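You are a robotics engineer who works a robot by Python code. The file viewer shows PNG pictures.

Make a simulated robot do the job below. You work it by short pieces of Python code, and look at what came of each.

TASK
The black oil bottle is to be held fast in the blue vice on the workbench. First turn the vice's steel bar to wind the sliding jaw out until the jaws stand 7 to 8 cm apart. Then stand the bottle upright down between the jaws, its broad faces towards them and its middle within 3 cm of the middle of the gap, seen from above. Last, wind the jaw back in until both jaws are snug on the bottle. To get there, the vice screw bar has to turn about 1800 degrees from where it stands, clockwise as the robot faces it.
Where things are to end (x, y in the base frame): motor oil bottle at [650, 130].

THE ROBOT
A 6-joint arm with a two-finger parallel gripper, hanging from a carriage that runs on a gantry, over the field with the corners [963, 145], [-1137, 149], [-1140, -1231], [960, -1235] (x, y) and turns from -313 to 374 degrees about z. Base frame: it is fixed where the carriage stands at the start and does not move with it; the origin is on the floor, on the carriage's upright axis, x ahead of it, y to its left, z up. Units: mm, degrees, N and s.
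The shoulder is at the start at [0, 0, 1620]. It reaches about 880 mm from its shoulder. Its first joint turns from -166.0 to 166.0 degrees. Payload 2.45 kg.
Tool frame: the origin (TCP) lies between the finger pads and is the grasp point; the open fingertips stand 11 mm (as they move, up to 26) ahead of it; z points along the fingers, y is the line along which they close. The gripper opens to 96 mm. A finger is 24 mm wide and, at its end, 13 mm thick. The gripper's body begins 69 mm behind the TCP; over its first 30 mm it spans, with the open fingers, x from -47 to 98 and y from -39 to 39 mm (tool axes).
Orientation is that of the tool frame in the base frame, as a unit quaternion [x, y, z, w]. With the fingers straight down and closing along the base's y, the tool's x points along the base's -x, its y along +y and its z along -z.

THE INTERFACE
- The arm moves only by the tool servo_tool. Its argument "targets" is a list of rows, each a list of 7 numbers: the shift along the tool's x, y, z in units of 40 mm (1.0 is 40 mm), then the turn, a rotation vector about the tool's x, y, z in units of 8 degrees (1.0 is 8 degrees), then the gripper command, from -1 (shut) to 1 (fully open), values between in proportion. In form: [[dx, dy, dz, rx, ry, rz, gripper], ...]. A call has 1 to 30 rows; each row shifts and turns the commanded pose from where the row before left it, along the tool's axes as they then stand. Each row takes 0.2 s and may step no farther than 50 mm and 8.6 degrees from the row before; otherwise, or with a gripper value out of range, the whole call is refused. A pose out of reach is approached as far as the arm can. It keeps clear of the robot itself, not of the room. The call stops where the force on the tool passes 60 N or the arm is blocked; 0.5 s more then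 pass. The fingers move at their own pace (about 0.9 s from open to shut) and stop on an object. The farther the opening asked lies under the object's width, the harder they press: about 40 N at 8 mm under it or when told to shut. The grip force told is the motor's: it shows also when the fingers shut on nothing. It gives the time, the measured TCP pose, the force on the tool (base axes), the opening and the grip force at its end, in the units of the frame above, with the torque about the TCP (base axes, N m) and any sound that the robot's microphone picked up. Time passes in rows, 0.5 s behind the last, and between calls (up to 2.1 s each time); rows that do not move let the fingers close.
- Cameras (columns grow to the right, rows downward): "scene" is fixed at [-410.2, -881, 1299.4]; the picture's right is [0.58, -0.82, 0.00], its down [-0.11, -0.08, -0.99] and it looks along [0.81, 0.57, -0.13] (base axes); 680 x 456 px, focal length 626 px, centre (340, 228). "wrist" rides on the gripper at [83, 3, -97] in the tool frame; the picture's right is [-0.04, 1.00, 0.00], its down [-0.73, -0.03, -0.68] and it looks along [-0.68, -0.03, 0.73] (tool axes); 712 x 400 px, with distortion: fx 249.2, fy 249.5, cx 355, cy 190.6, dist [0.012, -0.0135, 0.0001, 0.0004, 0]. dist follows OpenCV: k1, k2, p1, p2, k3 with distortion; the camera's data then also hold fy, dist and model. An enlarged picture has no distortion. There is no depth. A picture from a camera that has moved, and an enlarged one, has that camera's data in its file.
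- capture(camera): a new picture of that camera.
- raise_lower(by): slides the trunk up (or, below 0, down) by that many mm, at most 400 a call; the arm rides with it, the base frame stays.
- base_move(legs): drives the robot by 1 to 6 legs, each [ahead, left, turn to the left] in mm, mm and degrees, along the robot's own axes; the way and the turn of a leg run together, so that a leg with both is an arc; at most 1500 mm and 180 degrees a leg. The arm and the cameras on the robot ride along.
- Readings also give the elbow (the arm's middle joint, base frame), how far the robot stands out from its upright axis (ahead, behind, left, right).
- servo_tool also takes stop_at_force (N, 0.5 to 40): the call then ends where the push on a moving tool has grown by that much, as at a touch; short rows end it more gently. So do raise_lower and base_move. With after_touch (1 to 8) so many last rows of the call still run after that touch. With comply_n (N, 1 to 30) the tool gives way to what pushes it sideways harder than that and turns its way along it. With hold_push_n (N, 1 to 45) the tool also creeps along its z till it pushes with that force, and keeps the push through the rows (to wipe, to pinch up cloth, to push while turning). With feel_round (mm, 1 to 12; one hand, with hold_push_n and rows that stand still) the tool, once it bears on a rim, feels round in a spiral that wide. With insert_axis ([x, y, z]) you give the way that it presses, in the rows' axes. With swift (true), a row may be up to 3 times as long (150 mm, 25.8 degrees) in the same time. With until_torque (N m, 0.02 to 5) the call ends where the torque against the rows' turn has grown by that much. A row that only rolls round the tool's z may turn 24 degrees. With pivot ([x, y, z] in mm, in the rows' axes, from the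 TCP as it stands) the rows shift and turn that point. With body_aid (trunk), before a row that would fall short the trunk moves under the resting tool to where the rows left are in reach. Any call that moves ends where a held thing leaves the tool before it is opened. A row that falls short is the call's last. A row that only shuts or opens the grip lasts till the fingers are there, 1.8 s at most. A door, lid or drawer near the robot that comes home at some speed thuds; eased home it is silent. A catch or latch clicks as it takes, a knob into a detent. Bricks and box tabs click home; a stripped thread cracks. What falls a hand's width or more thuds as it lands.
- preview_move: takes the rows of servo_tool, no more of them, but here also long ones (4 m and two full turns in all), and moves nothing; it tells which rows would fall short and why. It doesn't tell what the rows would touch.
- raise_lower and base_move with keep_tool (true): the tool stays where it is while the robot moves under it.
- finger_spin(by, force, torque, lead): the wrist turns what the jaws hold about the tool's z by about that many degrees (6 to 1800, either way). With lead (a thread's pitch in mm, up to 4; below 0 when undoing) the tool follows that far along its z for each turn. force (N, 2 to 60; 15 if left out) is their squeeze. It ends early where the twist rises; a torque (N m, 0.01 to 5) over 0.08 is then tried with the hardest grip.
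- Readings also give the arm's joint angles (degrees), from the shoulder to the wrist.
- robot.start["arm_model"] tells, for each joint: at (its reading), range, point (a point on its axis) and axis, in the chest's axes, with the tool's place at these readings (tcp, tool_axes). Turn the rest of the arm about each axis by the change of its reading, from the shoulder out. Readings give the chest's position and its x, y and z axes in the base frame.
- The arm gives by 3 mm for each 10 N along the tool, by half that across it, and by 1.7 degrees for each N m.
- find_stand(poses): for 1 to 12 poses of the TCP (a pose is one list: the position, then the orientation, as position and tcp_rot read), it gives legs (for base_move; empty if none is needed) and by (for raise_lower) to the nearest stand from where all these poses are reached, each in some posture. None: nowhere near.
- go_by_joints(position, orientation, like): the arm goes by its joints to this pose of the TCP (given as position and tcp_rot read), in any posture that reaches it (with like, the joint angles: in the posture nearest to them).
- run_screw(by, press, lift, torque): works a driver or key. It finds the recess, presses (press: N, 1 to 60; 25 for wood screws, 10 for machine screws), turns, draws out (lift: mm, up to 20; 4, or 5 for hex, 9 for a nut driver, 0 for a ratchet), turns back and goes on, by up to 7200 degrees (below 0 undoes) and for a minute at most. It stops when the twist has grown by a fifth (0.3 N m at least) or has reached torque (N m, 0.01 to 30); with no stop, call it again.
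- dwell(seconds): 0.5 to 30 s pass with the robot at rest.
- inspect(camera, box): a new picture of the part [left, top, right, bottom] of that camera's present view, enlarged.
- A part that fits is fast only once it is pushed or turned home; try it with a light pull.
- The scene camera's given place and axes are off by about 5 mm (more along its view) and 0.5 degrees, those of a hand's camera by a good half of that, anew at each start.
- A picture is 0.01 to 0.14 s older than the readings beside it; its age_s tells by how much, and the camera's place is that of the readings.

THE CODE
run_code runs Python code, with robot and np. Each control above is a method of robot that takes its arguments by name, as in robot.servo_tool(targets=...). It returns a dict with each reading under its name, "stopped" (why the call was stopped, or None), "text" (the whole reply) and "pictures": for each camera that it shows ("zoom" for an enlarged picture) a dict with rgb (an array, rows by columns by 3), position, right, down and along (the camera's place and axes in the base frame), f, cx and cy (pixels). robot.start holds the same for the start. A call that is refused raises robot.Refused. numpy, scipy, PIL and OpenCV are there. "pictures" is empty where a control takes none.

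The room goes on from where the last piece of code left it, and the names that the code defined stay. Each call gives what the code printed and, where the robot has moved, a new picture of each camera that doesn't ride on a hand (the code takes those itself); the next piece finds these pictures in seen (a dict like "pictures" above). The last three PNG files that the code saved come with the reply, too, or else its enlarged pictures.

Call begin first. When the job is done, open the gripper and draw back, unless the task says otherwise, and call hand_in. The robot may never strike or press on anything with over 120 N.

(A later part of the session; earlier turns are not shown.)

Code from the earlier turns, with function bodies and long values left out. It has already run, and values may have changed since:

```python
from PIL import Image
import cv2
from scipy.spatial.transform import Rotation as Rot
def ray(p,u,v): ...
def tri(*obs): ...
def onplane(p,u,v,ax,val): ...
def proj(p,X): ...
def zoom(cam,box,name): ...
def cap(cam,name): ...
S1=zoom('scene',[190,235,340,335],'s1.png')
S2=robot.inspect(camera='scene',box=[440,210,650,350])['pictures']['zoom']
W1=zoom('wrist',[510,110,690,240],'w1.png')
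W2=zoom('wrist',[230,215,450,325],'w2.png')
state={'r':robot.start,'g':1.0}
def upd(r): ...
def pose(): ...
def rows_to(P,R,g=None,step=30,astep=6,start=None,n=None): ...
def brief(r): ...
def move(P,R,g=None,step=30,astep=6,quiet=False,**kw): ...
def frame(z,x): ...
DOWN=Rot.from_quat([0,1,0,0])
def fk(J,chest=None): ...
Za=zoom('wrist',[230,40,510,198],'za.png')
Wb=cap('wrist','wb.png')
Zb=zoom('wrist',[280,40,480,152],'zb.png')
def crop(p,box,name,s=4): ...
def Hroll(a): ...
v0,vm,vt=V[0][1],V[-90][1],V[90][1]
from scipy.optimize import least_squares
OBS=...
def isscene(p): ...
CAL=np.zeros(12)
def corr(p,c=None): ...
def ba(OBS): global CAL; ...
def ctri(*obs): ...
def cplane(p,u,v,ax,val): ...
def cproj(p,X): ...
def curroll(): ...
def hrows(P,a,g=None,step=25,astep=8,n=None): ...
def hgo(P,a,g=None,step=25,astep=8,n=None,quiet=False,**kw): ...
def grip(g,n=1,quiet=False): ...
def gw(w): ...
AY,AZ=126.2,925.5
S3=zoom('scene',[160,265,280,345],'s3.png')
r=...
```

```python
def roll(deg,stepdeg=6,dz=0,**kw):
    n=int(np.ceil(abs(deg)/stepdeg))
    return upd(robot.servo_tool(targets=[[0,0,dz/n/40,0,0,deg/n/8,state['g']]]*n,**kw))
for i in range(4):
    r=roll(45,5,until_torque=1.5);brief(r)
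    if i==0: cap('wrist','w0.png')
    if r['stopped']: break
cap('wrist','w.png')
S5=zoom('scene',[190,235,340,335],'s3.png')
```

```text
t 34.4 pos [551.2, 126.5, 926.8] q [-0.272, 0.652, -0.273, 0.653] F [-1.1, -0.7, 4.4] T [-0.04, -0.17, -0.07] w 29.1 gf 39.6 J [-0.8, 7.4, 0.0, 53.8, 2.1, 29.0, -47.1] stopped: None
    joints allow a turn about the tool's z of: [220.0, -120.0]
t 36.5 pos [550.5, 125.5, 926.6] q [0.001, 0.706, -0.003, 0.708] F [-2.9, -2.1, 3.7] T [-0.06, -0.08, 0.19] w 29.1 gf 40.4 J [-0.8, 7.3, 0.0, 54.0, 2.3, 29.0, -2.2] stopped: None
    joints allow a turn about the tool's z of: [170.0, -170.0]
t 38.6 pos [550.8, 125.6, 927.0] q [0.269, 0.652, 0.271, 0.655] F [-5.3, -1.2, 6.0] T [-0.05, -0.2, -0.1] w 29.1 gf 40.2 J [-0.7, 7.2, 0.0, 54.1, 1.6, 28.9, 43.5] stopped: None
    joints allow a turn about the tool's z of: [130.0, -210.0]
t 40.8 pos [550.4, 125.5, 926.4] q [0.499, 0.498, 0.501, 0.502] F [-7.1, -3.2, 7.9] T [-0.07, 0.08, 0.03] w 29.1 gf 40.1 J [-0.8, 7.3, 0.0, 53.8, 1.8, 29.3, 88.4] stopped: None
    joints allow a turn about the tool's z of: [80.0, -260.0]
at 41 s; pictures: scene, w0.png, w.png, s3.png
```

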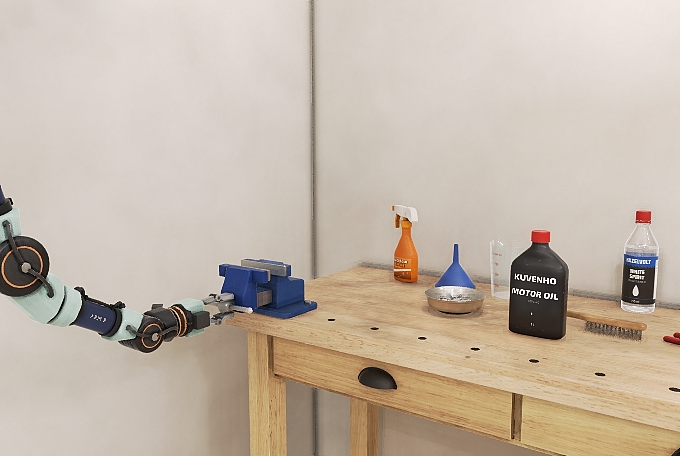

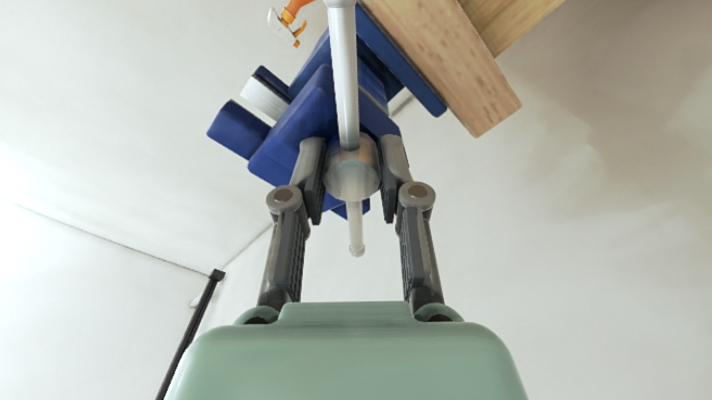

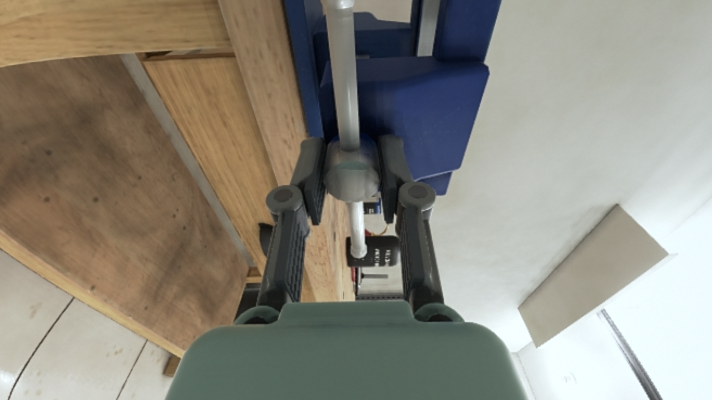

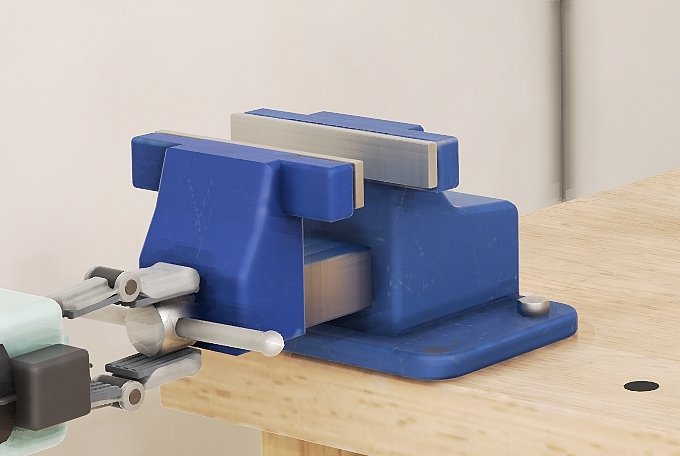

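```python
def gray(p): return cv2.cvtColor(p['rgb'],cv2.COLOR_RGB2GRAY).astype(np.float32)
def match(ref,cur,box,rad=60):
    l,t,rr,b=box;T=gray(ref)[t:b,l:rr];G=gray(cur)
    L,Tp=max(0,l-rad),max(0,t-rad//2);Sx=G[Tp:b+rad//2,L:rr+rad]
    m=cv2.matchTemplate(Sx,T,cv2.TM_CCOEFF_NORMED);y,x=np.unravel_index(m.argmax(),m.shape)
    sub=lambda a,b,c:0.5*(a-c)/(a-2*b+c)
    return np.array([L+x+sub(*m[y,x-1:x+2])-l,Tp+y+sub(*m[y-1:y+2,x])-t]),m.max()
def gap(name=None):
    p=robot.inspect(camera='scene',box=[190,235,340,335])['pictures']['zoom']
    if name: Image.fromarray(p['rgb']).save(name)
    d,q=match(S1,p,(300,168,362,216))
    x0=cplane(S1,335,190,1,55)[0];x1=cplane(p,335+d[0],190+d[1],1,55)[0]
    return round(48.4+x0-x1,2),round(float(q),2)
print(gap())
turned=180
def stroke(deg,G,a0=None,**kw):
    # G = present gap
    global turned
    X=553-(G-48.4)
    a0=-90*np.sign(deg) if a0 is None else a0
    grip(gw(50),1,True)
    p,_=pose()
    hgo([X-34,AY,AZ+.5],curroll(),step=18,quiet=True)
    n=int(np.ceil(abs(a0-curroll())/16))
    if n: roll(a0-curroll(),16)
    hgo([X-30,AY,AZ+.5],a0,quiet=True)
    r=hgo([X,AY,AZ+.5],a0,step=10,stop_at_force=8,quiet=True)
    if r['stopped']: brief(r);return False
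    r=grip(-1,1,True)
    if not 26<r['gripper_width']<32: brief(r);return False
    r=roll(deg,7.5,dz=-deg/360*PITCH,**kw);brief(r)
    turned+=curroll()-a0
    return not r['stopped']
PITCH=5.5
for i in range(4):
    ok=stroke(180,gap()[0],until_torque=1.0);print(turned,gap('s3.png'))
    if not ok: break
cap('wrist','w.png');
```

```text
(np.float64(51.27), 0.97)
t 54.4 pos [546.6, 123.9, 926.9] q [0.5, 0.501, 0.501, 0.498] F [-1.2, -3.3, 0.0] T [-0.1, -0.25, -0.13] w 29.3 gf 39.8 J [-0.5, 6.0, 0.0, 55.9, 0.7, 28.0, 89.6] stopped: None
    joints allow a turn about the tool's z of: [80.0, -260.0]
360.114591520829 (np.float64(54.18), 0.98)
t 66.7 pos [544.0, 125.5, 926.1] q [0.501, 0.499, 0.502, 0.498] F [-1.8, -3.1, 1.2] T [-0.1, 0.01, -0.16] w 29.5 gf 40.0 J [-0.6, 6.0, 0.0, 55.8, 1.2, 28.2, 89.3] stopped: None
    joints allow a turn about the tool's z of: [80.0, -260.0]
540.4583651665889 (np.float64(57.08), 0.96)
t 79.3 pos [541.2, 126.2, 926.7] q [0.5, 0.501, 0.5, 0.499] F [-0.7, 1.4, 0.2] T [-0.05, 0.45, 0.1] w 29.2 gf 39.9 J [-0.5, 5.2, 0.0, 56.9, 1.0, 27.8, 89.1] stopped: None
    joints allow a turn about the tool's z of: [80.0, -260.0]
720.4583651665889 (np.float64(59.99), 0.96)
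t 91.7 pos [537.2, 126.1, 925.8] q [0.5, 0.498, 0.501, 0.5] F [-1.0, -1.8, 4.9] T [-0.03, 0.31, 0.08] w 29.2 gf 40.0 J [-0.7, 4.5, 0.0, 57.7, 1.7, 28.0, 88.6] stopped: None
    joints allow a turn about the tool's z of: [80.0, -260.0]
900.6303383626819 (np.float64(62.9), 0.95)
at 92 s; pictures: scene, s3.png, w.png
```

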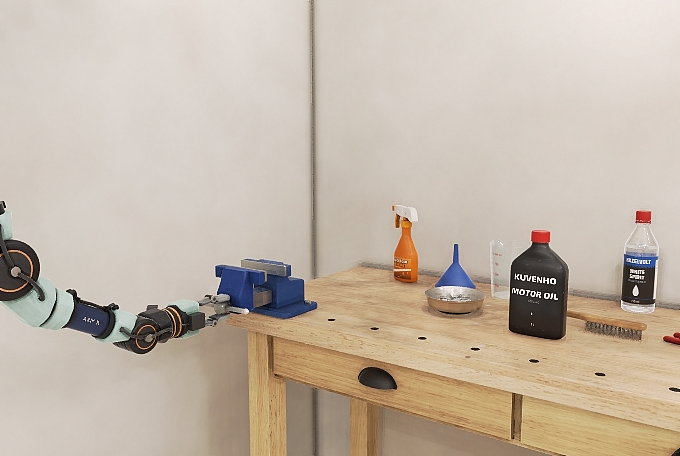

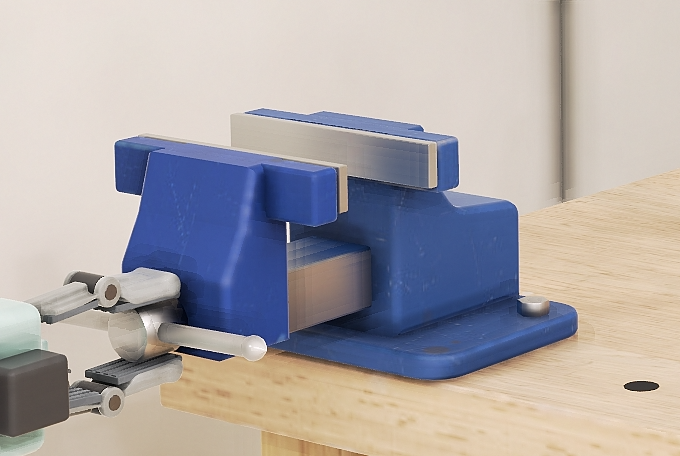

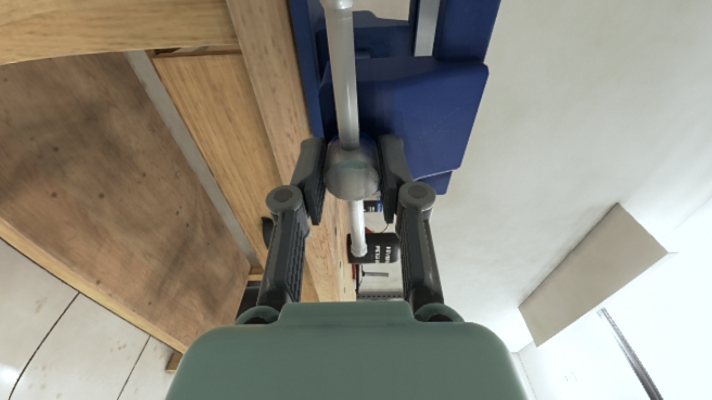

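```python
PITCH=5.8
for i in range(5):
    G=gap()[0]
    if G>76: break
    ok=stroke(180,G,until_torque=1.0);print(turned,gap('s3.png'))
    if not ok: break
cap('wrist','w.png');
```

```text
t 104.6 pos [536.0, 125.3, 926.2] q [0.501, 0.498, 0.5, 0.501] F [0.8, -2.0, 0.0] T [-0.11, -0.07, -0.09] w 29.1 gf 39.5 J [-0.8, 4.4, 0.0, 57.7, 2.1, 28.0, 88.3] stopped: None
    joints allow a turn about the tool's z of: [80.0, -260.0]
1080.7449298835108 (np.float64(65.82), 0.94)
t 117.2 pos [532.7, 127.6, 925.7] q [0.5, 0.499, 0.502, 0.499] F [-0.9, 0.8, 0.0] T [-0.03, -0.28, -0.06] w 29.3 gf 39.7 J [-0.6, 3.5, 0.0, 58.8, 0.9, 27.8, 89.4] stopped: None
    joints allow a turn about the tool's z of: [80.0, -260.0]
1260.9741126959864 (np.float64(68.73), 0.93)
t 130.0 pos [531.0, 125.1, 925.7] q [0.498, 0.5, 0.503, 0.5] F [-2.7, 3.3, 0.9] T [-0.08, 0.4, 0.09] w 29.2 gf 39.9 J [-0.5, 3.4, 0.0, 58.8, 0.7, 28.0, 89.3] stopped: None
    joints allow a turn about the tool's z of: [80.0, -260.0]
1441.031379837159 (np.float64(71.65), 0.92)
t 143.4 pos [527.1, 125.3, 925.8] q [0.502, 0.498, 0.501, 0.499] F [-1.7, -1.5, 3.3] T [-0.06, -0.41, -0.08] w 29.3 gf 40.0 J [-0.7, 2.6, 0.0, 60.0, 1.4, 27.5, 89.1] stopped: None
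    joints allow a turn about the tool's z of: [80.0, -260.0]
1621.375153482919 (np.float64(74.59), 0.89)
t 155.8 pos [523.1, 126.1, 926.6] q [0.501, 0.499, 0.499, 0.502] F [-2.8, 1.1, 1.5] T [-0.14, 0.23, 0.14] w 29.4 gf 40.1 J [-0.7, 1.9, 0.0, 60.8, 2.0, 27.4, 88.2] stopped: None
    joints allow a turn about the tool's z of: [80.0, -260.0]
1801.3178863417463 (np.float64(77.59), 0.87)
at 156 s; pictures: scene, s3.png, w.png
```

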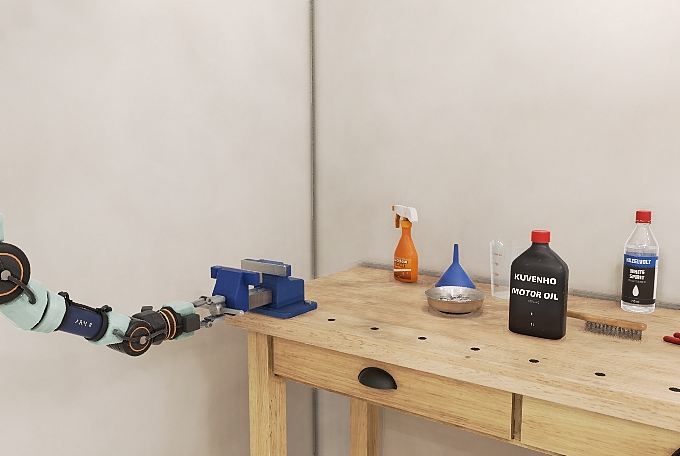

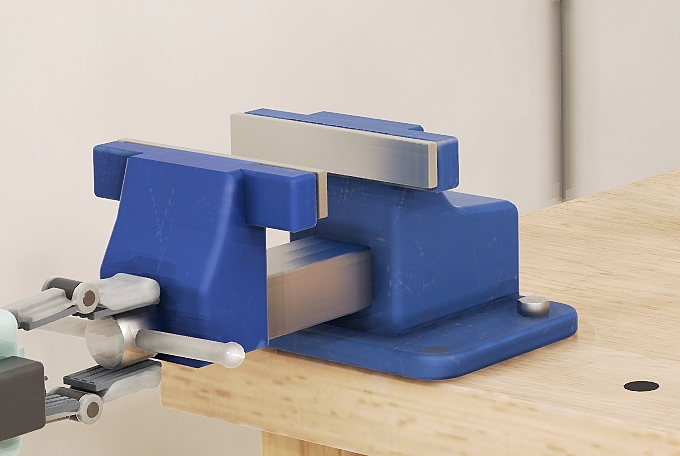

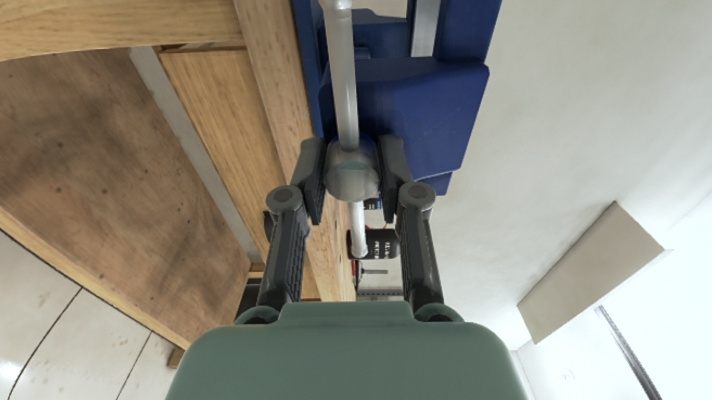

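```python
grip(gw(55),1,True)
hgo([460,AY,AZ],90,quiet=True)
hgo([450,AY,AZ+40],0,g=1.0)
r=upd(robot.raise_lower(by=170));brief(r)
move([450,123,1190],Hroll(0))
r=move([600,123,1190],DOWN)
Zc=zoom('wrist',[270,20,470,132],'zc.png')
We=cap('wrist','w.png')
```

```text
t 160.4 pos [449.9, 126.6, 965.1] q [-0.003, 0.707, 0.001, 0.707] F [-0.7, -0.2, 0.3] T [0.01, 0.01, 0.0] w 96.2 gf 0.0 J [-0.9, -13.5, 0.0, 84.7, 1.7, 18.8, -1.8] stopped: None
    joints allow a turn about the tool's z of: [170.0, -170.0]
t 162.7 pos [450.7, 128.6, 1134.6] q [-0.002, 0.707, 0.003, 0.708] F [0.7, 0.8, 0.1] T [0.0, 0.01, -0.05] w 96.2 gf 0.0 J [-0.9, -13.5, 0.0, 84.7, 1.9, 18.8, -1.7] stopped: None
t 163.6 pos [449.2, 120.8, 1189.8] q [0.001, 0.707, -0.001, 0.707] F [-0.9, -0.6, -0.5] T [0.01, 0.0, -0.02] w 96.2 gf 0.1 J [0.0, -17.0, 0.0, 99.0, 1.0, 7.7, -0.9] stopped: None
    joints allow a turn about the tool's z of: [180.0, -180.0]
t 167.2 pos [600.7, 123.4, 1189.5] q [-0.001, 1.0, -0.002, 0.0] F [0.1, 0.2, -0.8] T [0.0, 0.01, 0.0] w 96.2 gf 0.1 J [-0.2, 49.9, 0.0, 45.7, -0.3, -95.7, 0.1] stopped: None
    joints allow a turn about the tool's z of: [170.0, -170.0]
at 167 s; pictures: scene, zc.png, w.png
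```

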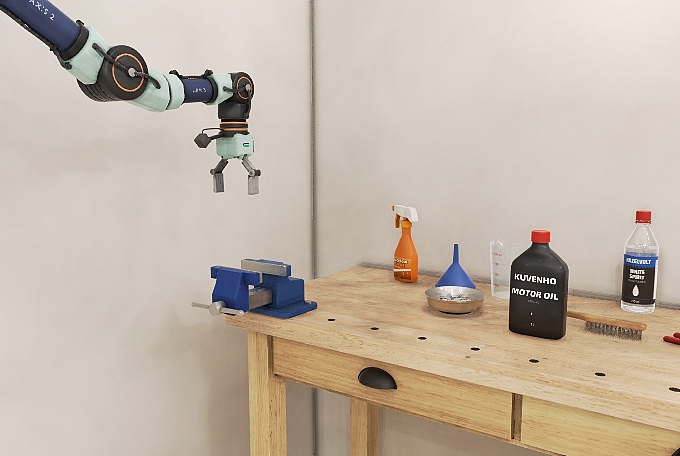

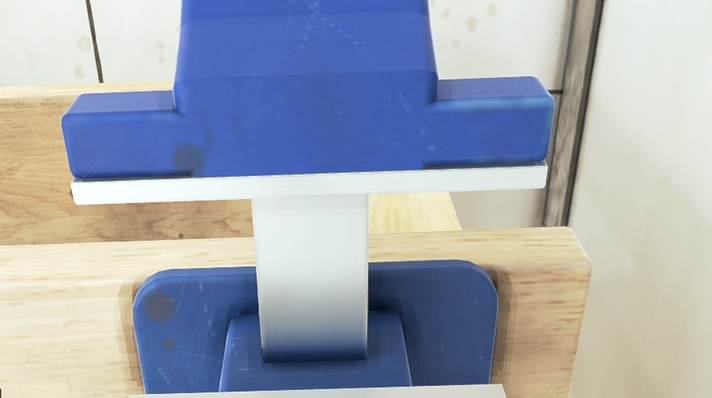

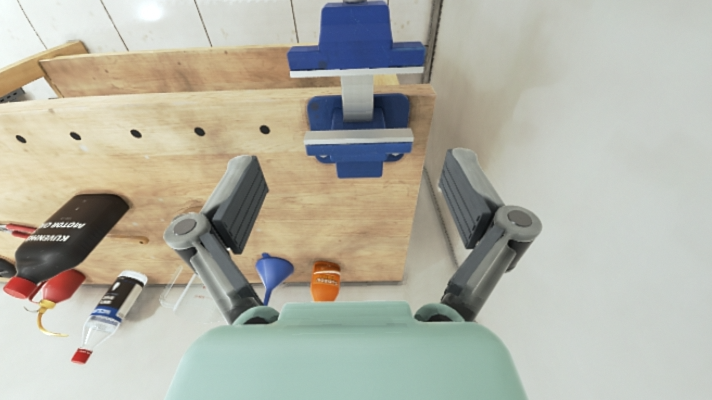

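```python
Zd=zoom('wrist',[260,50,460,162],'zd.png')
S6=zoom('scene',[190,235,340,335],'s3.png')
print(cplane(Zc,75,205,2,1003.3),cplane(Zc,545,188,2,1003.3))
print(ctri((Zc,75,205),(S6,327,172)),ctri((Zc,545,188),(S6,126,139)))
print(ctri((Zc,262,362),(S6,371,251)),cplane(Zc,367,359,2,939),cplane(Zc,253,200,2,939),cplane(Zc,369,197,2,939))
print('bottle cap top from scene',ctri((S2,327,71),(We,18,291)))
```

```text
[ 607.4    55.21 1003.3 ] [ 607.26  197.98 1003.3 ]
(array([ 607.21,   55.4 , 1002.78]), [0.4, 0.4]) (array([ 607.53,  198.11, 1002.58]), [0.1, 0.1])
(array([693.56, 104.69, 938.56]), [0.4, 0.4]) [693.79 148.85 939.  ] [628.2  105.38 939.  ] [628.58 148.67 939.  ]
bottle cap top from scene (array([ 905.66, -469.29, 1100.61]), [3.2, 3.2])
at 167 s; pictures: zd.png, s3.png
```

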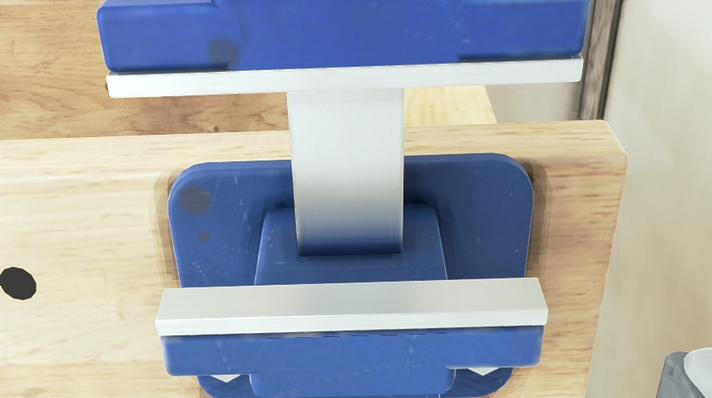

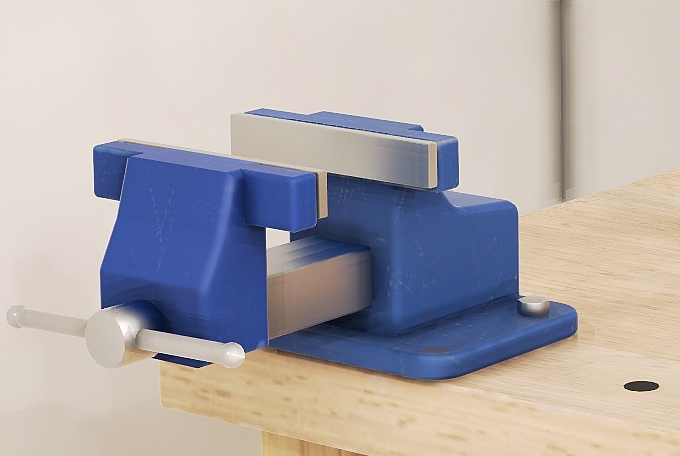

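```python
print(cplane(Zd,156,320,2,1003.3),cplane(Zd,548,309,2,1003.3))
r=move([590,123,1215],DOWN)
r=upd(robot.base_move(legs=[[130,-590,0]]));brief(r);print(r['chest position'])
Wf=cap('wrist','w0.png')
B1=zoom('wrist',[230,110,490,256],'b1.png')
r=upd(robot.base_move(legs=[[150,0,0]]));brief(r);print(r['chest position'])
Wg=cap('wrist','w.png')
B2=zoom('wrist',[230,70,490,216],'b2.png')
```

```text
[ 684.82   55.86 1003.3 ] [ 684.93  197.81 1003.3 ]
t 168.0 pos [590.4, 122.4, 1216.1] q [-0.001, 1.0, 0.002, -0.001] F [-0.3, -0.3, 0.0] T [-0.02, -0.02, -0.01] w 96.2 gf 0.2 J [0.0, 47.5, 0.0, 55.3, 0.1, -102.9, 0.0] stopped: None
    joints allow a turn about the tool's z of: [170.0, -170.0]
t 171.4 pos [718.7, -471.2, 1216.7] q [0.002, 1.0, 0.001, -0.001] F [-0.1, 0.1, 0.0] T [-0.03, 0.02, -0.01] w 96.2 gf 0.1 J [-0.1, 47.5, 0.0, 55.3, 0.1, -102.9, 0.0] stopped: None
[127.6, -469.4, 1618.6]
t 173.0 pos [866.2, -473.4, 1216.0] q [0.002, 1.0, 0.001, -0.001] F [0.0, 0.5, -1.1] T [-0.01, 0.01, 0.0] w 96.2 gf 0.1 J [-0.1, 47.5, 0.0, 55.3, 0.1, -102.9, 0.0] stopped: None
[276.5, -469.8, 1617.6]
at 173 s; pictures: scene, b1.png, w.png, b2.png
```

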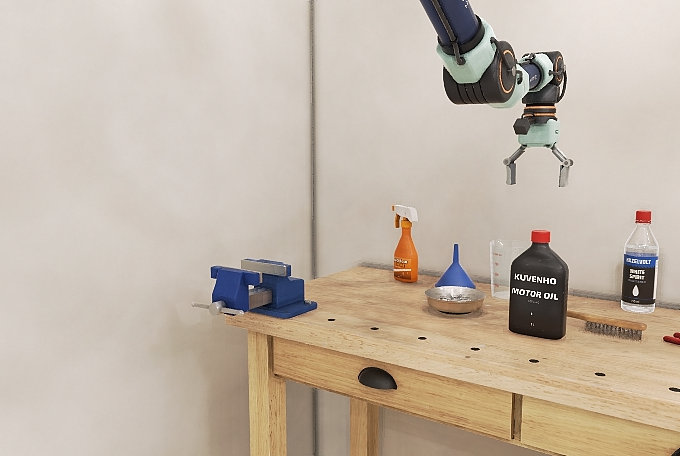

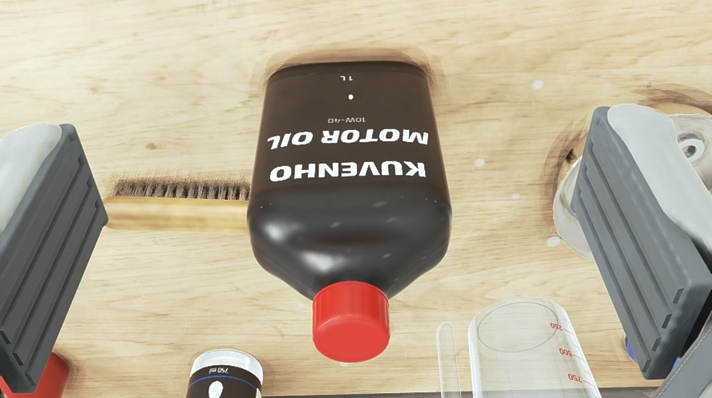

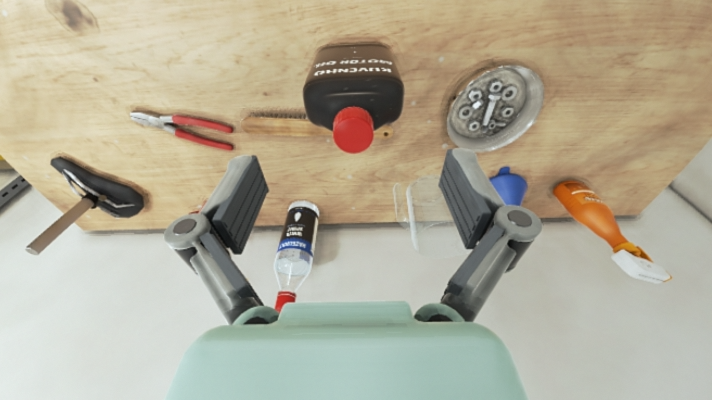

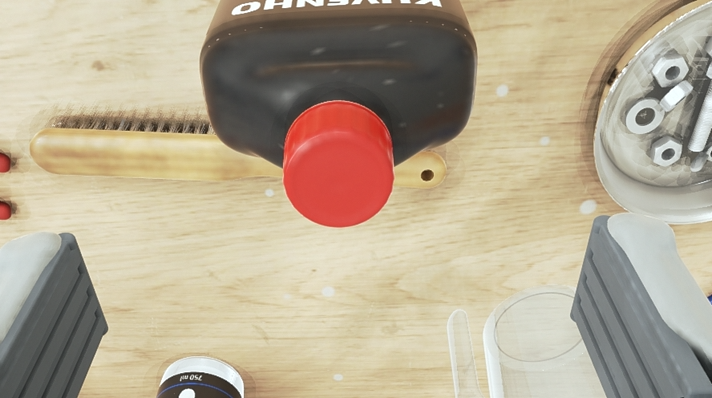

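```python
B3=zoom('wrist',[280,35,430,119],'b3.png')
print('cap',ctri((B1,351,333),(B2,338,177),(S2,327,71)),ctri((B1,351,333),(B2,338,177)))
X=ctri((B1,351,333),(B2,338,177))[0]
print(cplane(B2,283,177,2,X[2]),cplane(B2,394,177,2,X[2]),cplane(B2,338,227,2,X[2]))
print('drop',ctri((S2,297,337),(B1,351,97),(W2,279,123)))
print('K top-left',ctri((S2,242,208),(B1,426,175),(W2,323,214)))
print('L bottom right',ctri((S2,381,292),(B1,268,137),(W2,210,168)))
print('M bottom left',ctri((S2,233,272),(B1,429,131),(W2,333,164)))
print('cap bottom',cplane(S2,326,107,0,X[0]-15))
def ortho(p,z,c,half=80,s=4):
    q=corr(p);xs=np.linspace(c[0]+half,c[0]-half,2*half*s);ys=np.linspace(c[1]+half,c[1]-half,2*half*s)
    XX,YY=np.meshgrid(xs,ys,indexing='ij');P=np.stack([XX,YY,np.full_like(XX,z)],-1)-q['position']
    u=q['cx']+q['f']*(P@q['right'])/(P@q['along']);v=q['cy']+q['f']*(P@q['down'])/(P@q['along'])
    return cv2.remap(p['rgb'],u.astype(np.float32),v.astype(np.float32),cv2.INTER_CUBIC)
S7=zoom('scene',[460,220,640,345],'s7.png')
```

```text
cap (array([ 901.85, -472.59, 1103.95]), [1.6, 1.9, 1.3]) (array([ 907.03, -473.36, 1097.88]), [0.6, 0.6])
[ 906.18 -493.49 1097.88] [ 907.9  -454.08 1097.88] [ 928.15 -474.93 1097.88]
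drop (array([ 872.65, -469.49,  932.12]), [1.1, 0.8, 1.1])
K top-left (array([ 875.65, -428.08, 1012.57]), [0.8, 0.5, 0.3])
L bottom right (array([ 875.72, -520.9 ,  970.07]), [1.3, 0.3, 1.4])
M bottom left (array([ 876.86, -422.88,  968.46]), [0.8, 0.5, 1.0])
cap bottom [ 892.03 -474.73 1082.18]
at 173 s; pictures: b3.png, s7.png
```

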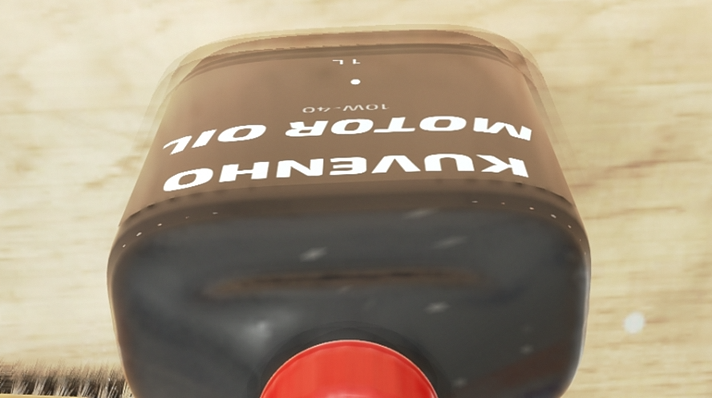

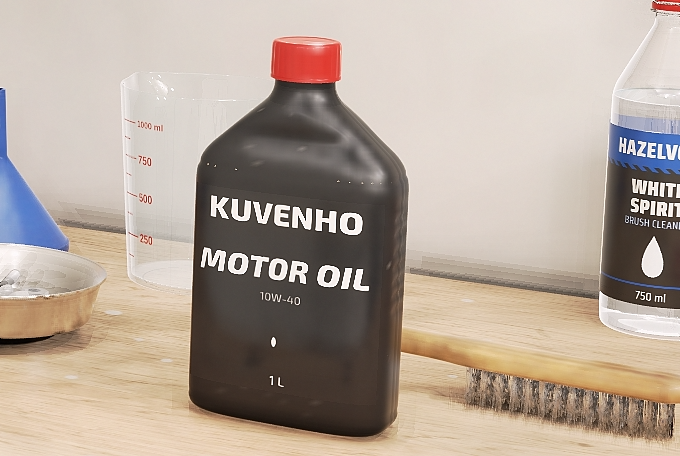

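```python
r=upd(robot.base_move(legs=[[45,0,0]]))
r=upd(robot.raise_lower(by=-60))
r=move([903,-473,1150],DOWN)
Wh=cap('wrist','w.png')
B4=zoom('wrist',[240,20,470,170],'b4.png')
def redmask(p):
    a=p['rgb'].astype(int);return ((a[...,0]-a[...,1]>70)&(a[...,0]-a[...,2]>70)).astype(np.uint8)
def contour(p,seed):
    m=redmask(p);n,l=cv2.connectedComponents(m);k=l[seed[1],seed[0]]
    c=max(cv2.findContours((l==k).astype(np.uint8),cv2.RETR_EXTERNAL,cv2.CHAIN_APPROX_NONE)[0],key=len)
    return c[:,0].astype(float)
from scipy.spatial import ConvexHull
def fitcap(views,x0):
    th=np.linspace(0,2*np.pi,60,endpoint=False);dirs=np.c_[np.cos(th[::3]),np.sin(th[::3])]
    data=[(corr(p),(contour(p,s)@dirs.T).max(0)+.5) for p,s in views]
    def res(x):
        P=np.concatenate([np.c_[x[0]+x[3]*np.cos(th),x[1]+x[3]*np.sin(th),np.full(60,z)] for z in (x[2],x[2]-x[4])]);o=[]
        for q,sup in data:
            D=P-q['position'];uv=np.c_[q['cx']+q['f']*(D@q['right'])/(D@q['along']),q['cy']+q['f']*(D@q['down'])/(D@q['along'])]
            o.append(((uv@dirs.T).max(0)-sup)*np.linalg.norm(D[0])/q['f'])
        return np.concatenate(o)
    s=least_squares(res,x0);return s.x,np.sqrt(np.mean(s.fun**2))
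u=cproj(B4,[903,-473,1102]).astype(int)
print(fitcap([(B1,(351,333)),(B2,(338,177)),(S7,(306,62)),(B4,u)],[903,-473,1102,19,22]))
print(fitcap([(B1,(351,333)),(B2,(338,177)),(B4,u)],[903,-473,1102,19,22]))
```

```text
t 176.1 pos [903.3, -473.3, 1150.2] q [0.002, 1.0, 0.001, -0.001] F [0.4, 0.0, -0.2] T [0.01, 0.0, -0.01] w 96.2 gf 0.0 J [0.0, 45.4, 0.0, 58.1, 0.1, -103.6, 0.0] stopped: None
    joints allow a turn about the tool's z of: [170.0, -170.0]
(array([ 903.63, -472.78, 1104.61,   19.19,   21.12]), np.float64(1.2016331689586415))
(array([ 905.62, -473.66, 1102.48,   19.58,   21.36]), np.float64(0.4352386107463334))
at 176 s; pictures: scene, w.png, b4.png
```

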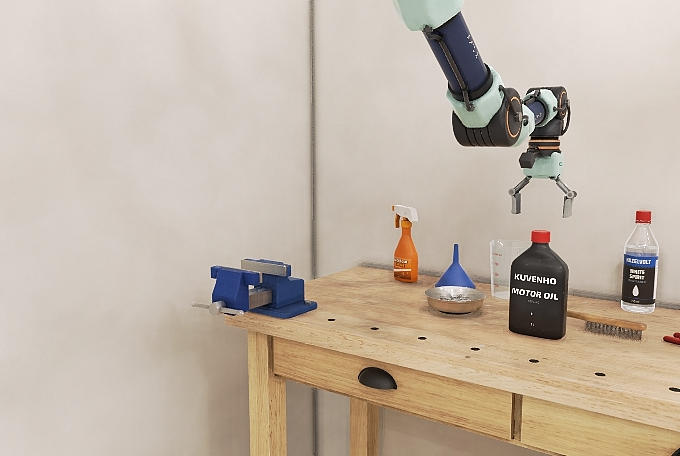

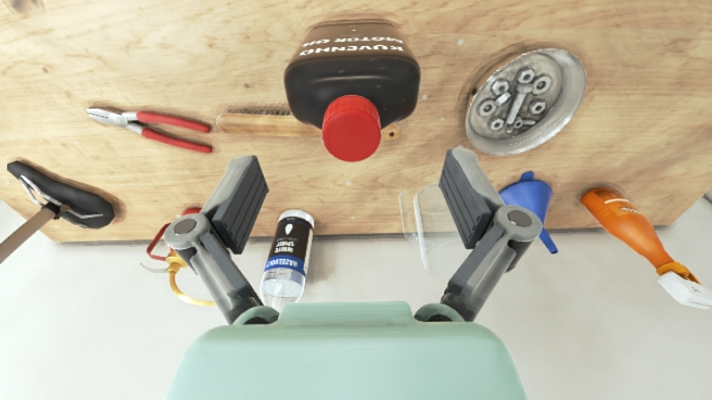

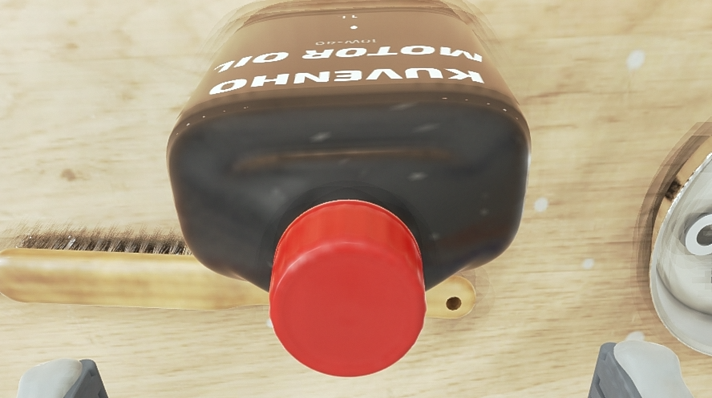

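```python
print(cplane(B4,482,80,2,1012.6),cplane(B4,225,93,2,1012.6),cplane(B4,354,27,2,932))
grip(gw(70),1,True)
r=move([905,-473.5,1102],DOWN,step=10,stop_at_force=6)
r=move([905,-473.5,1101],DOWN,step=10)
r=grip(-1,1);r=grip(-1,2)
PG=pose()
G0=cap('wrist','w.png')
S8=zoom('scene',[460,200,640,345],'s7.png')
```

```text
[ 876.97 -430.29 1012.6 ] [ 877.37 -512.44 1012.6 ] [ 874.63 -470.79  932.  ]
t 179.3 pos [906.0, -472.6, 1102.0] q [-0.002, 1.0, 0.001, -0.002] F [-0.3, -0.2, 0.1] T [-0.01, 0.0, -0.05] w 69.9 gf 0.0 J [0.0, 45.6, 0.0, 48.7, 0.1, -94.5, -0.5] stopped: None
    joints allow a turn about the tool's z of: [170.0, -170.0]
t 179.8 pos [904.7, -472.6, 1101.7] q [-0.002, 1.0, -0.003, 0.002] F [0.0, 0.1, 0.5] T [-0.01, 0.04, 0.01] w 69.9 gf 0.1 J [-0.1, 45.0, 0.0, 49.6, -0.3, -94.5, -0.4] stopped: None
    joints allow a turn about the tool's z of: [170.0, -170.0]
t 180.8 pos [904.5, -473.9, 1100.3] q [0.002, 1.0, -0.003, 0.001] F [0.1, 0.4, 0.0] T [-0.01, 0.02, 0.03] w 39.2 gf 39.9 J [-0.1, 44.9, 0.0, 50.0, -0.3, -94.6, -0.1] stopped: None
    mean force: [-0.07, 0.18, 0.23]
    joints allow a turn about the tool's z of: [170.0, -170.0]
t 181.3 pos [904.5, -473.9, 1100.3] q [0.002, 1.0, -0.003, 0.001] F [-0.5, -0.5, -0.3] T [-0.05, 0.02, 0.03] w 39.2 gf 39.9 J [-0.1, 44.9, 0.0, 50.0, -0.3, -94.6, -0.1] stopped: None
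    mean force: [-0.45, -0.1, 0.06]
    joints allow a turn about the tool's z of: [170.0, -170.0]
at 181 s; pictures: scene, w.png, s7.png
```

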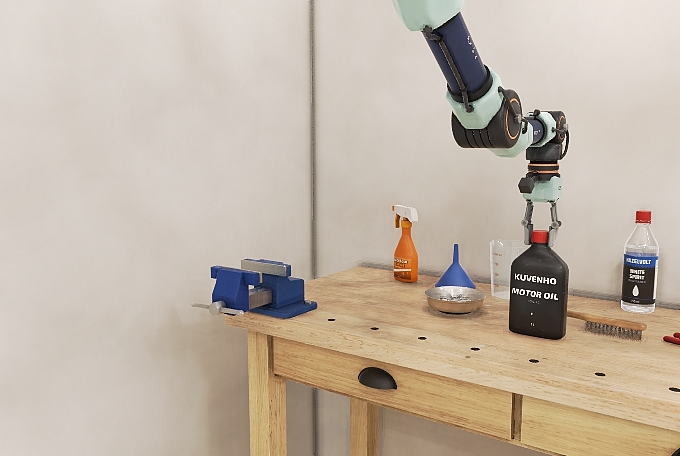

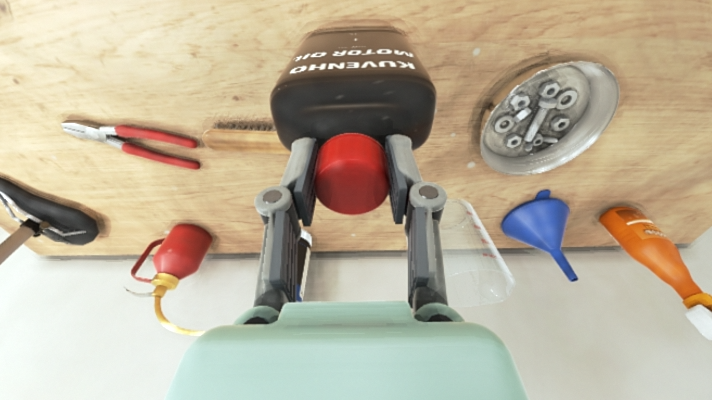

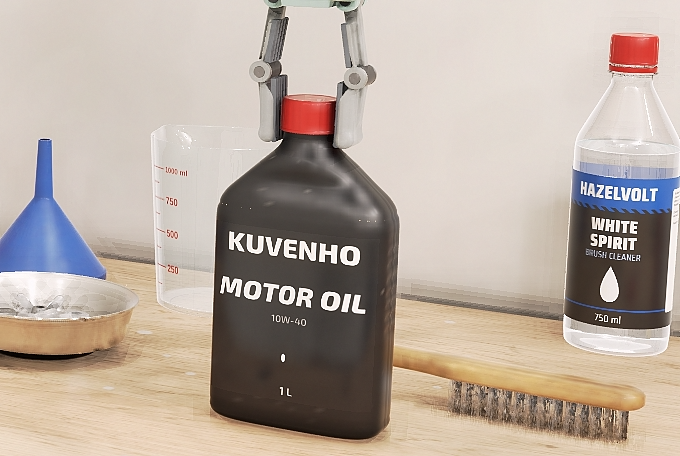

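```python
r=upd(robot.servo_tool(targets=[[0,0,-.1,0,0,0,-1]]*7));brief(r)
r=upd(robot.dwell(seconds=1.5));brief(r)
G1=cap('wrist','w.png')
S9=zoom('scene',[460,200,640,345],'s7.png')
print(match(G0,G1,(290,50,420,130),20),match(G0,G1,(325,140,380,220),20))
```

```text
t 183.1 pos [904.0, -473.7, 1129.6] q [0.002, 1.0, -0.003, 0.001] F [-0.6, -0.3, -9.2] T [-0.02, -0.02, 0.04] w 39.2 gf 39.9 J [-0.1, 45.0, 0.0, 55.1, -0.3, -99.9, 0.0] stopped: None
    joints allow a turn about the tool's z of: [170.0, -170.0]
t 184.6 pos [903.7, -473.7, 1129.1] q [0.002, 1.0, -0.003, 0.0] F [-0.9, 0.4, -7.9] T [-0.02, -0.02, 0.02] w 39.2 gf 40.2 J [-0.1, 45.0, 0.0, 55.1, -0.3, -99.9, 0.0] stopped: None
    mean force: [-0.19, -0.03, -8.38]
(array([-0.11, -0.01]), np.float32(0.9983796)) (array([-0.13,  0.01]), np.float32(0.9903201))
at 185 s; pictures: scene, w.png, s7.png
```

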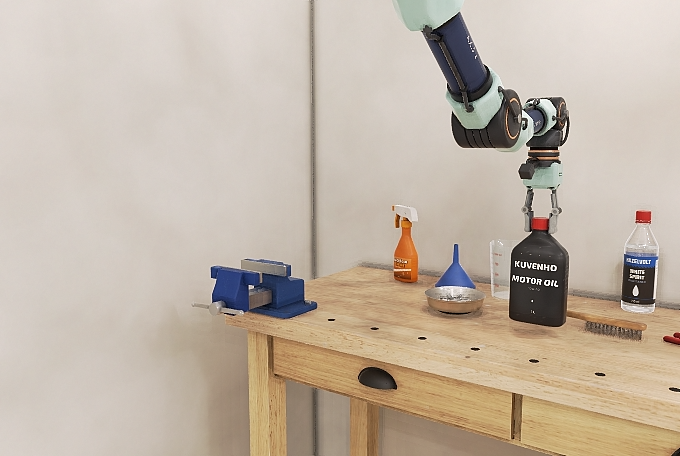

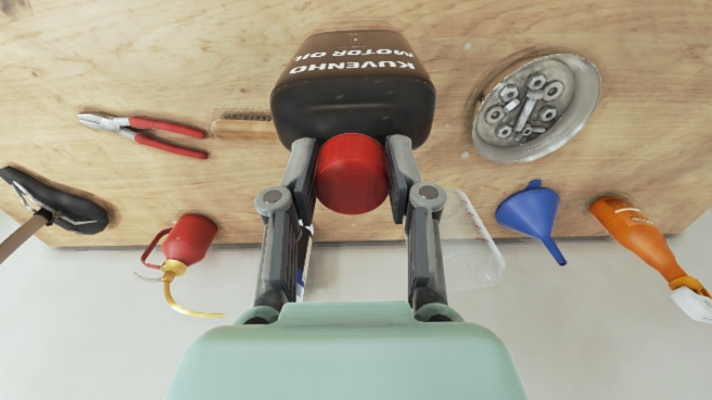

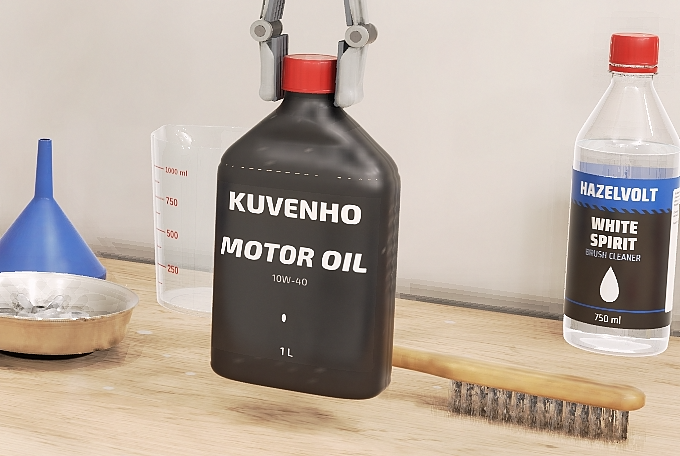

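```python
r=upd(robot.raise_lower(by=80));brief(r)
p,R=pose()
r=move([p[0],p[1],1262],R,step=10)
p,R=pose()
r=upd(robot.base_move(legs=[[643-p[0],126.5-p[1],0]]));brief(r);print(r['chest position'])
r=upd(robot.dwell(seconds=1));brief(r)
G2=cap('wrist','w.png')
print(match(G0,G2,(290,50,420,130),20),match(G0,G2,(325,140,380,220),20))
S10=zoom('scene',[160,150,380,340],'s7.png')
```

```text
t 186.2 pos [903.6, -473.4, 1208.5] q [0.002, 1.0, -0.003, 0.001] F [0.2, 0.8, -8.4] T [0.01, -0.03, -0.01] w 39.2 gf 39.8 J [-0.1, 44.9, 0.0, 55.4, -0.3, -100.1, -0.1] stopped: None
t 187.8 pos [903.0, -474.3, 1262.6] q [0.002, 1.0, -0.003, 0.0] F [-0.4, -0.1, -8.2] T [0.0, -0.02, 0.01] w 39.2 gf 39.5 J [-0.1, 46.6, 0.0, 62.4, -0.3, -108.9, -0.1] stopped: None
    joints allow a turn about the tool's z of: [170.0, -170.0]
t 207.8 pos [647.5, 128.8, 1262.8] q [0.003, 1.0, -0.003, 0.0] F [0.4, 0.6, -8.2] T [-0.01, 0.04, 0.05] w 39.2 gf 38.7 J [-0.1, 46.5, 0.0, 62.7, -0.3, -109.0, -0.1] stopped: None
[64.9, 132.6, 1636.5]
t 208.8 pos [647.5, 128.8, 1262.8] q [0.003, 1.0, -0.003, 0.0] F [-0.1, 0.8, -7.7] T [-0.02, 0.0, 0.02] w 39.2 gf 40.1 J [-0.1, 46.5, 0.0, 62.7, -0.3, -109.0, -0.1] stopped: None
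    mean force: [0.2, -0.04, -8.53]
(array([-0.22,  0.05]), np.float32(0.9368891)) (array([-0.09, -0.09]), np.float32(0.97747266))
at 209 s; pictures: scene, w.png, s7.png
```

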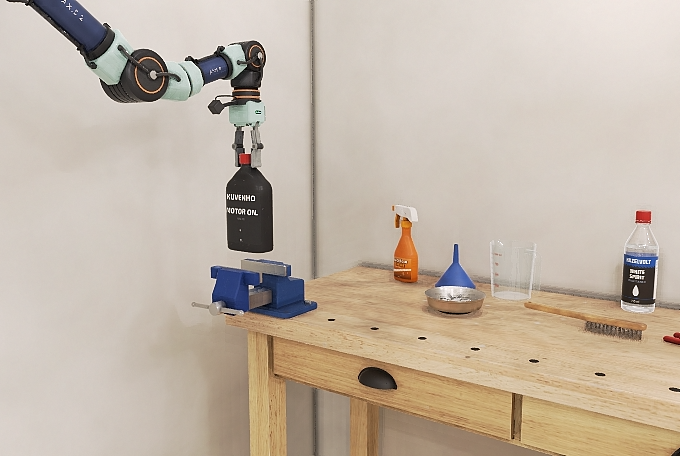

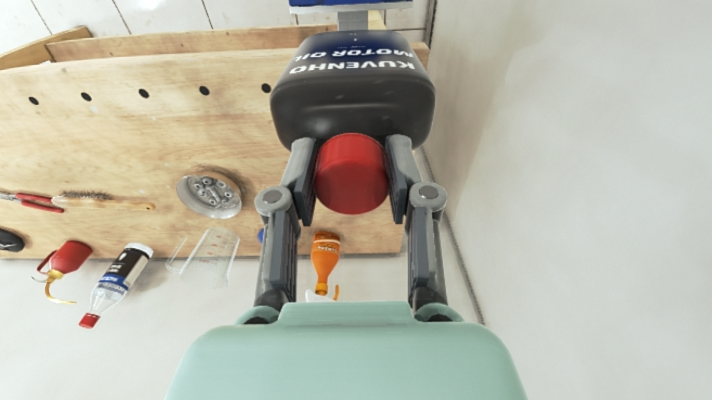

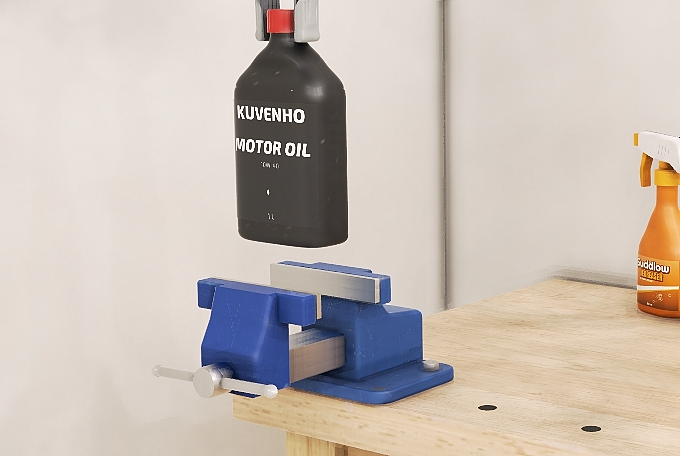

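```python
RG=PG[1]
r=move([645,126.8,1232],RG,step=8)
Z=zoom('wrist',[250,0,470,124],'w.png')
S11=zoom('scene',[190,205,340,335],'s7.png')
print('drop',ctri((S10,268,192),(G2,355,39)))
print('jaw edge',cproj(Z,[607.3,55.3,1003]),cproj(Z,[607.3,198,1003]))
```

```text
t 209.9 pos [645.1, 127.5, 1233.1] q [0.003, 1.0, -0.003, 0.0] F [0.0, 0.6, -8.1] T [0.05, 0.0, 0.0] w 39.2 gf 40.0 J [0.1, 44.8, 0.0, 60.0, -0.3, -104.7, -0.3] stopped: None
    joints allow a turn about the tool's z of: [170.0, -170.0]
drop (array([ 617.53,  131.35, 1091.84]), [0.3, 0.3])
jaw edge [121.75  68.49] [545.12  48.36]
at 210 s; pictures: scene, w.png, s7.png
```

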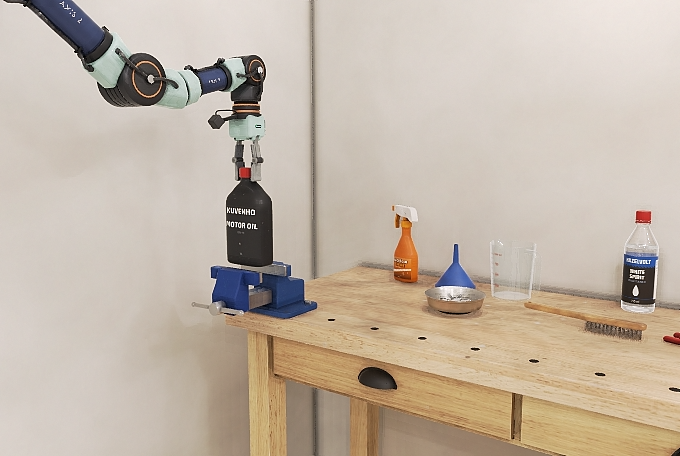

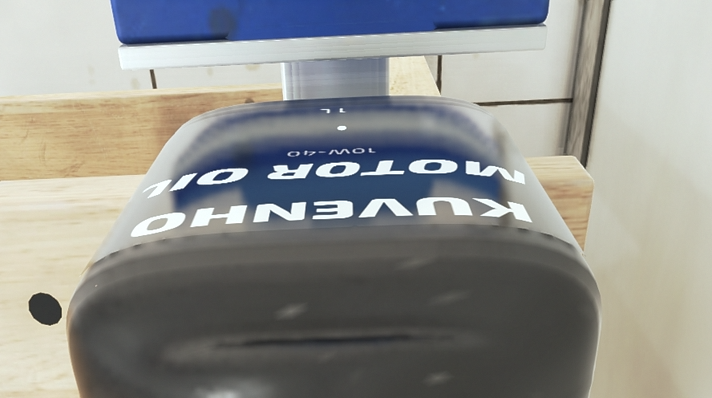

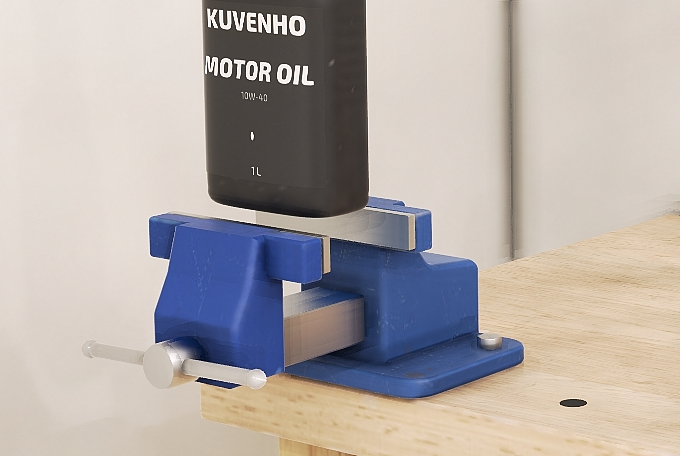

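```python
r=move([644,126.8,1170],RG,step=6,stop_at_force=4)
Z=zoom('wrist',[250,0,470,124],'w.png')
S11=zoom('scene',[190,205,340,335],'s7.png')
```

```text
t 213.0 pos [644.8, 125.3, 1170.0] q [0.003, 1.0, -0.003, 0.0] F [-0.3, 0.3, -8.8] T [0.03, -0.02, -0.02] w 39.2 gf 40.1 J [0.2, 44.1, 0.0, 49.7, -0.3, -93.6, -0.3] stopped: None
    joints allow a turn about the tool's z of: [170.0, -170.0]
at 213 s; pictures: scene, w.png, s7.png
```

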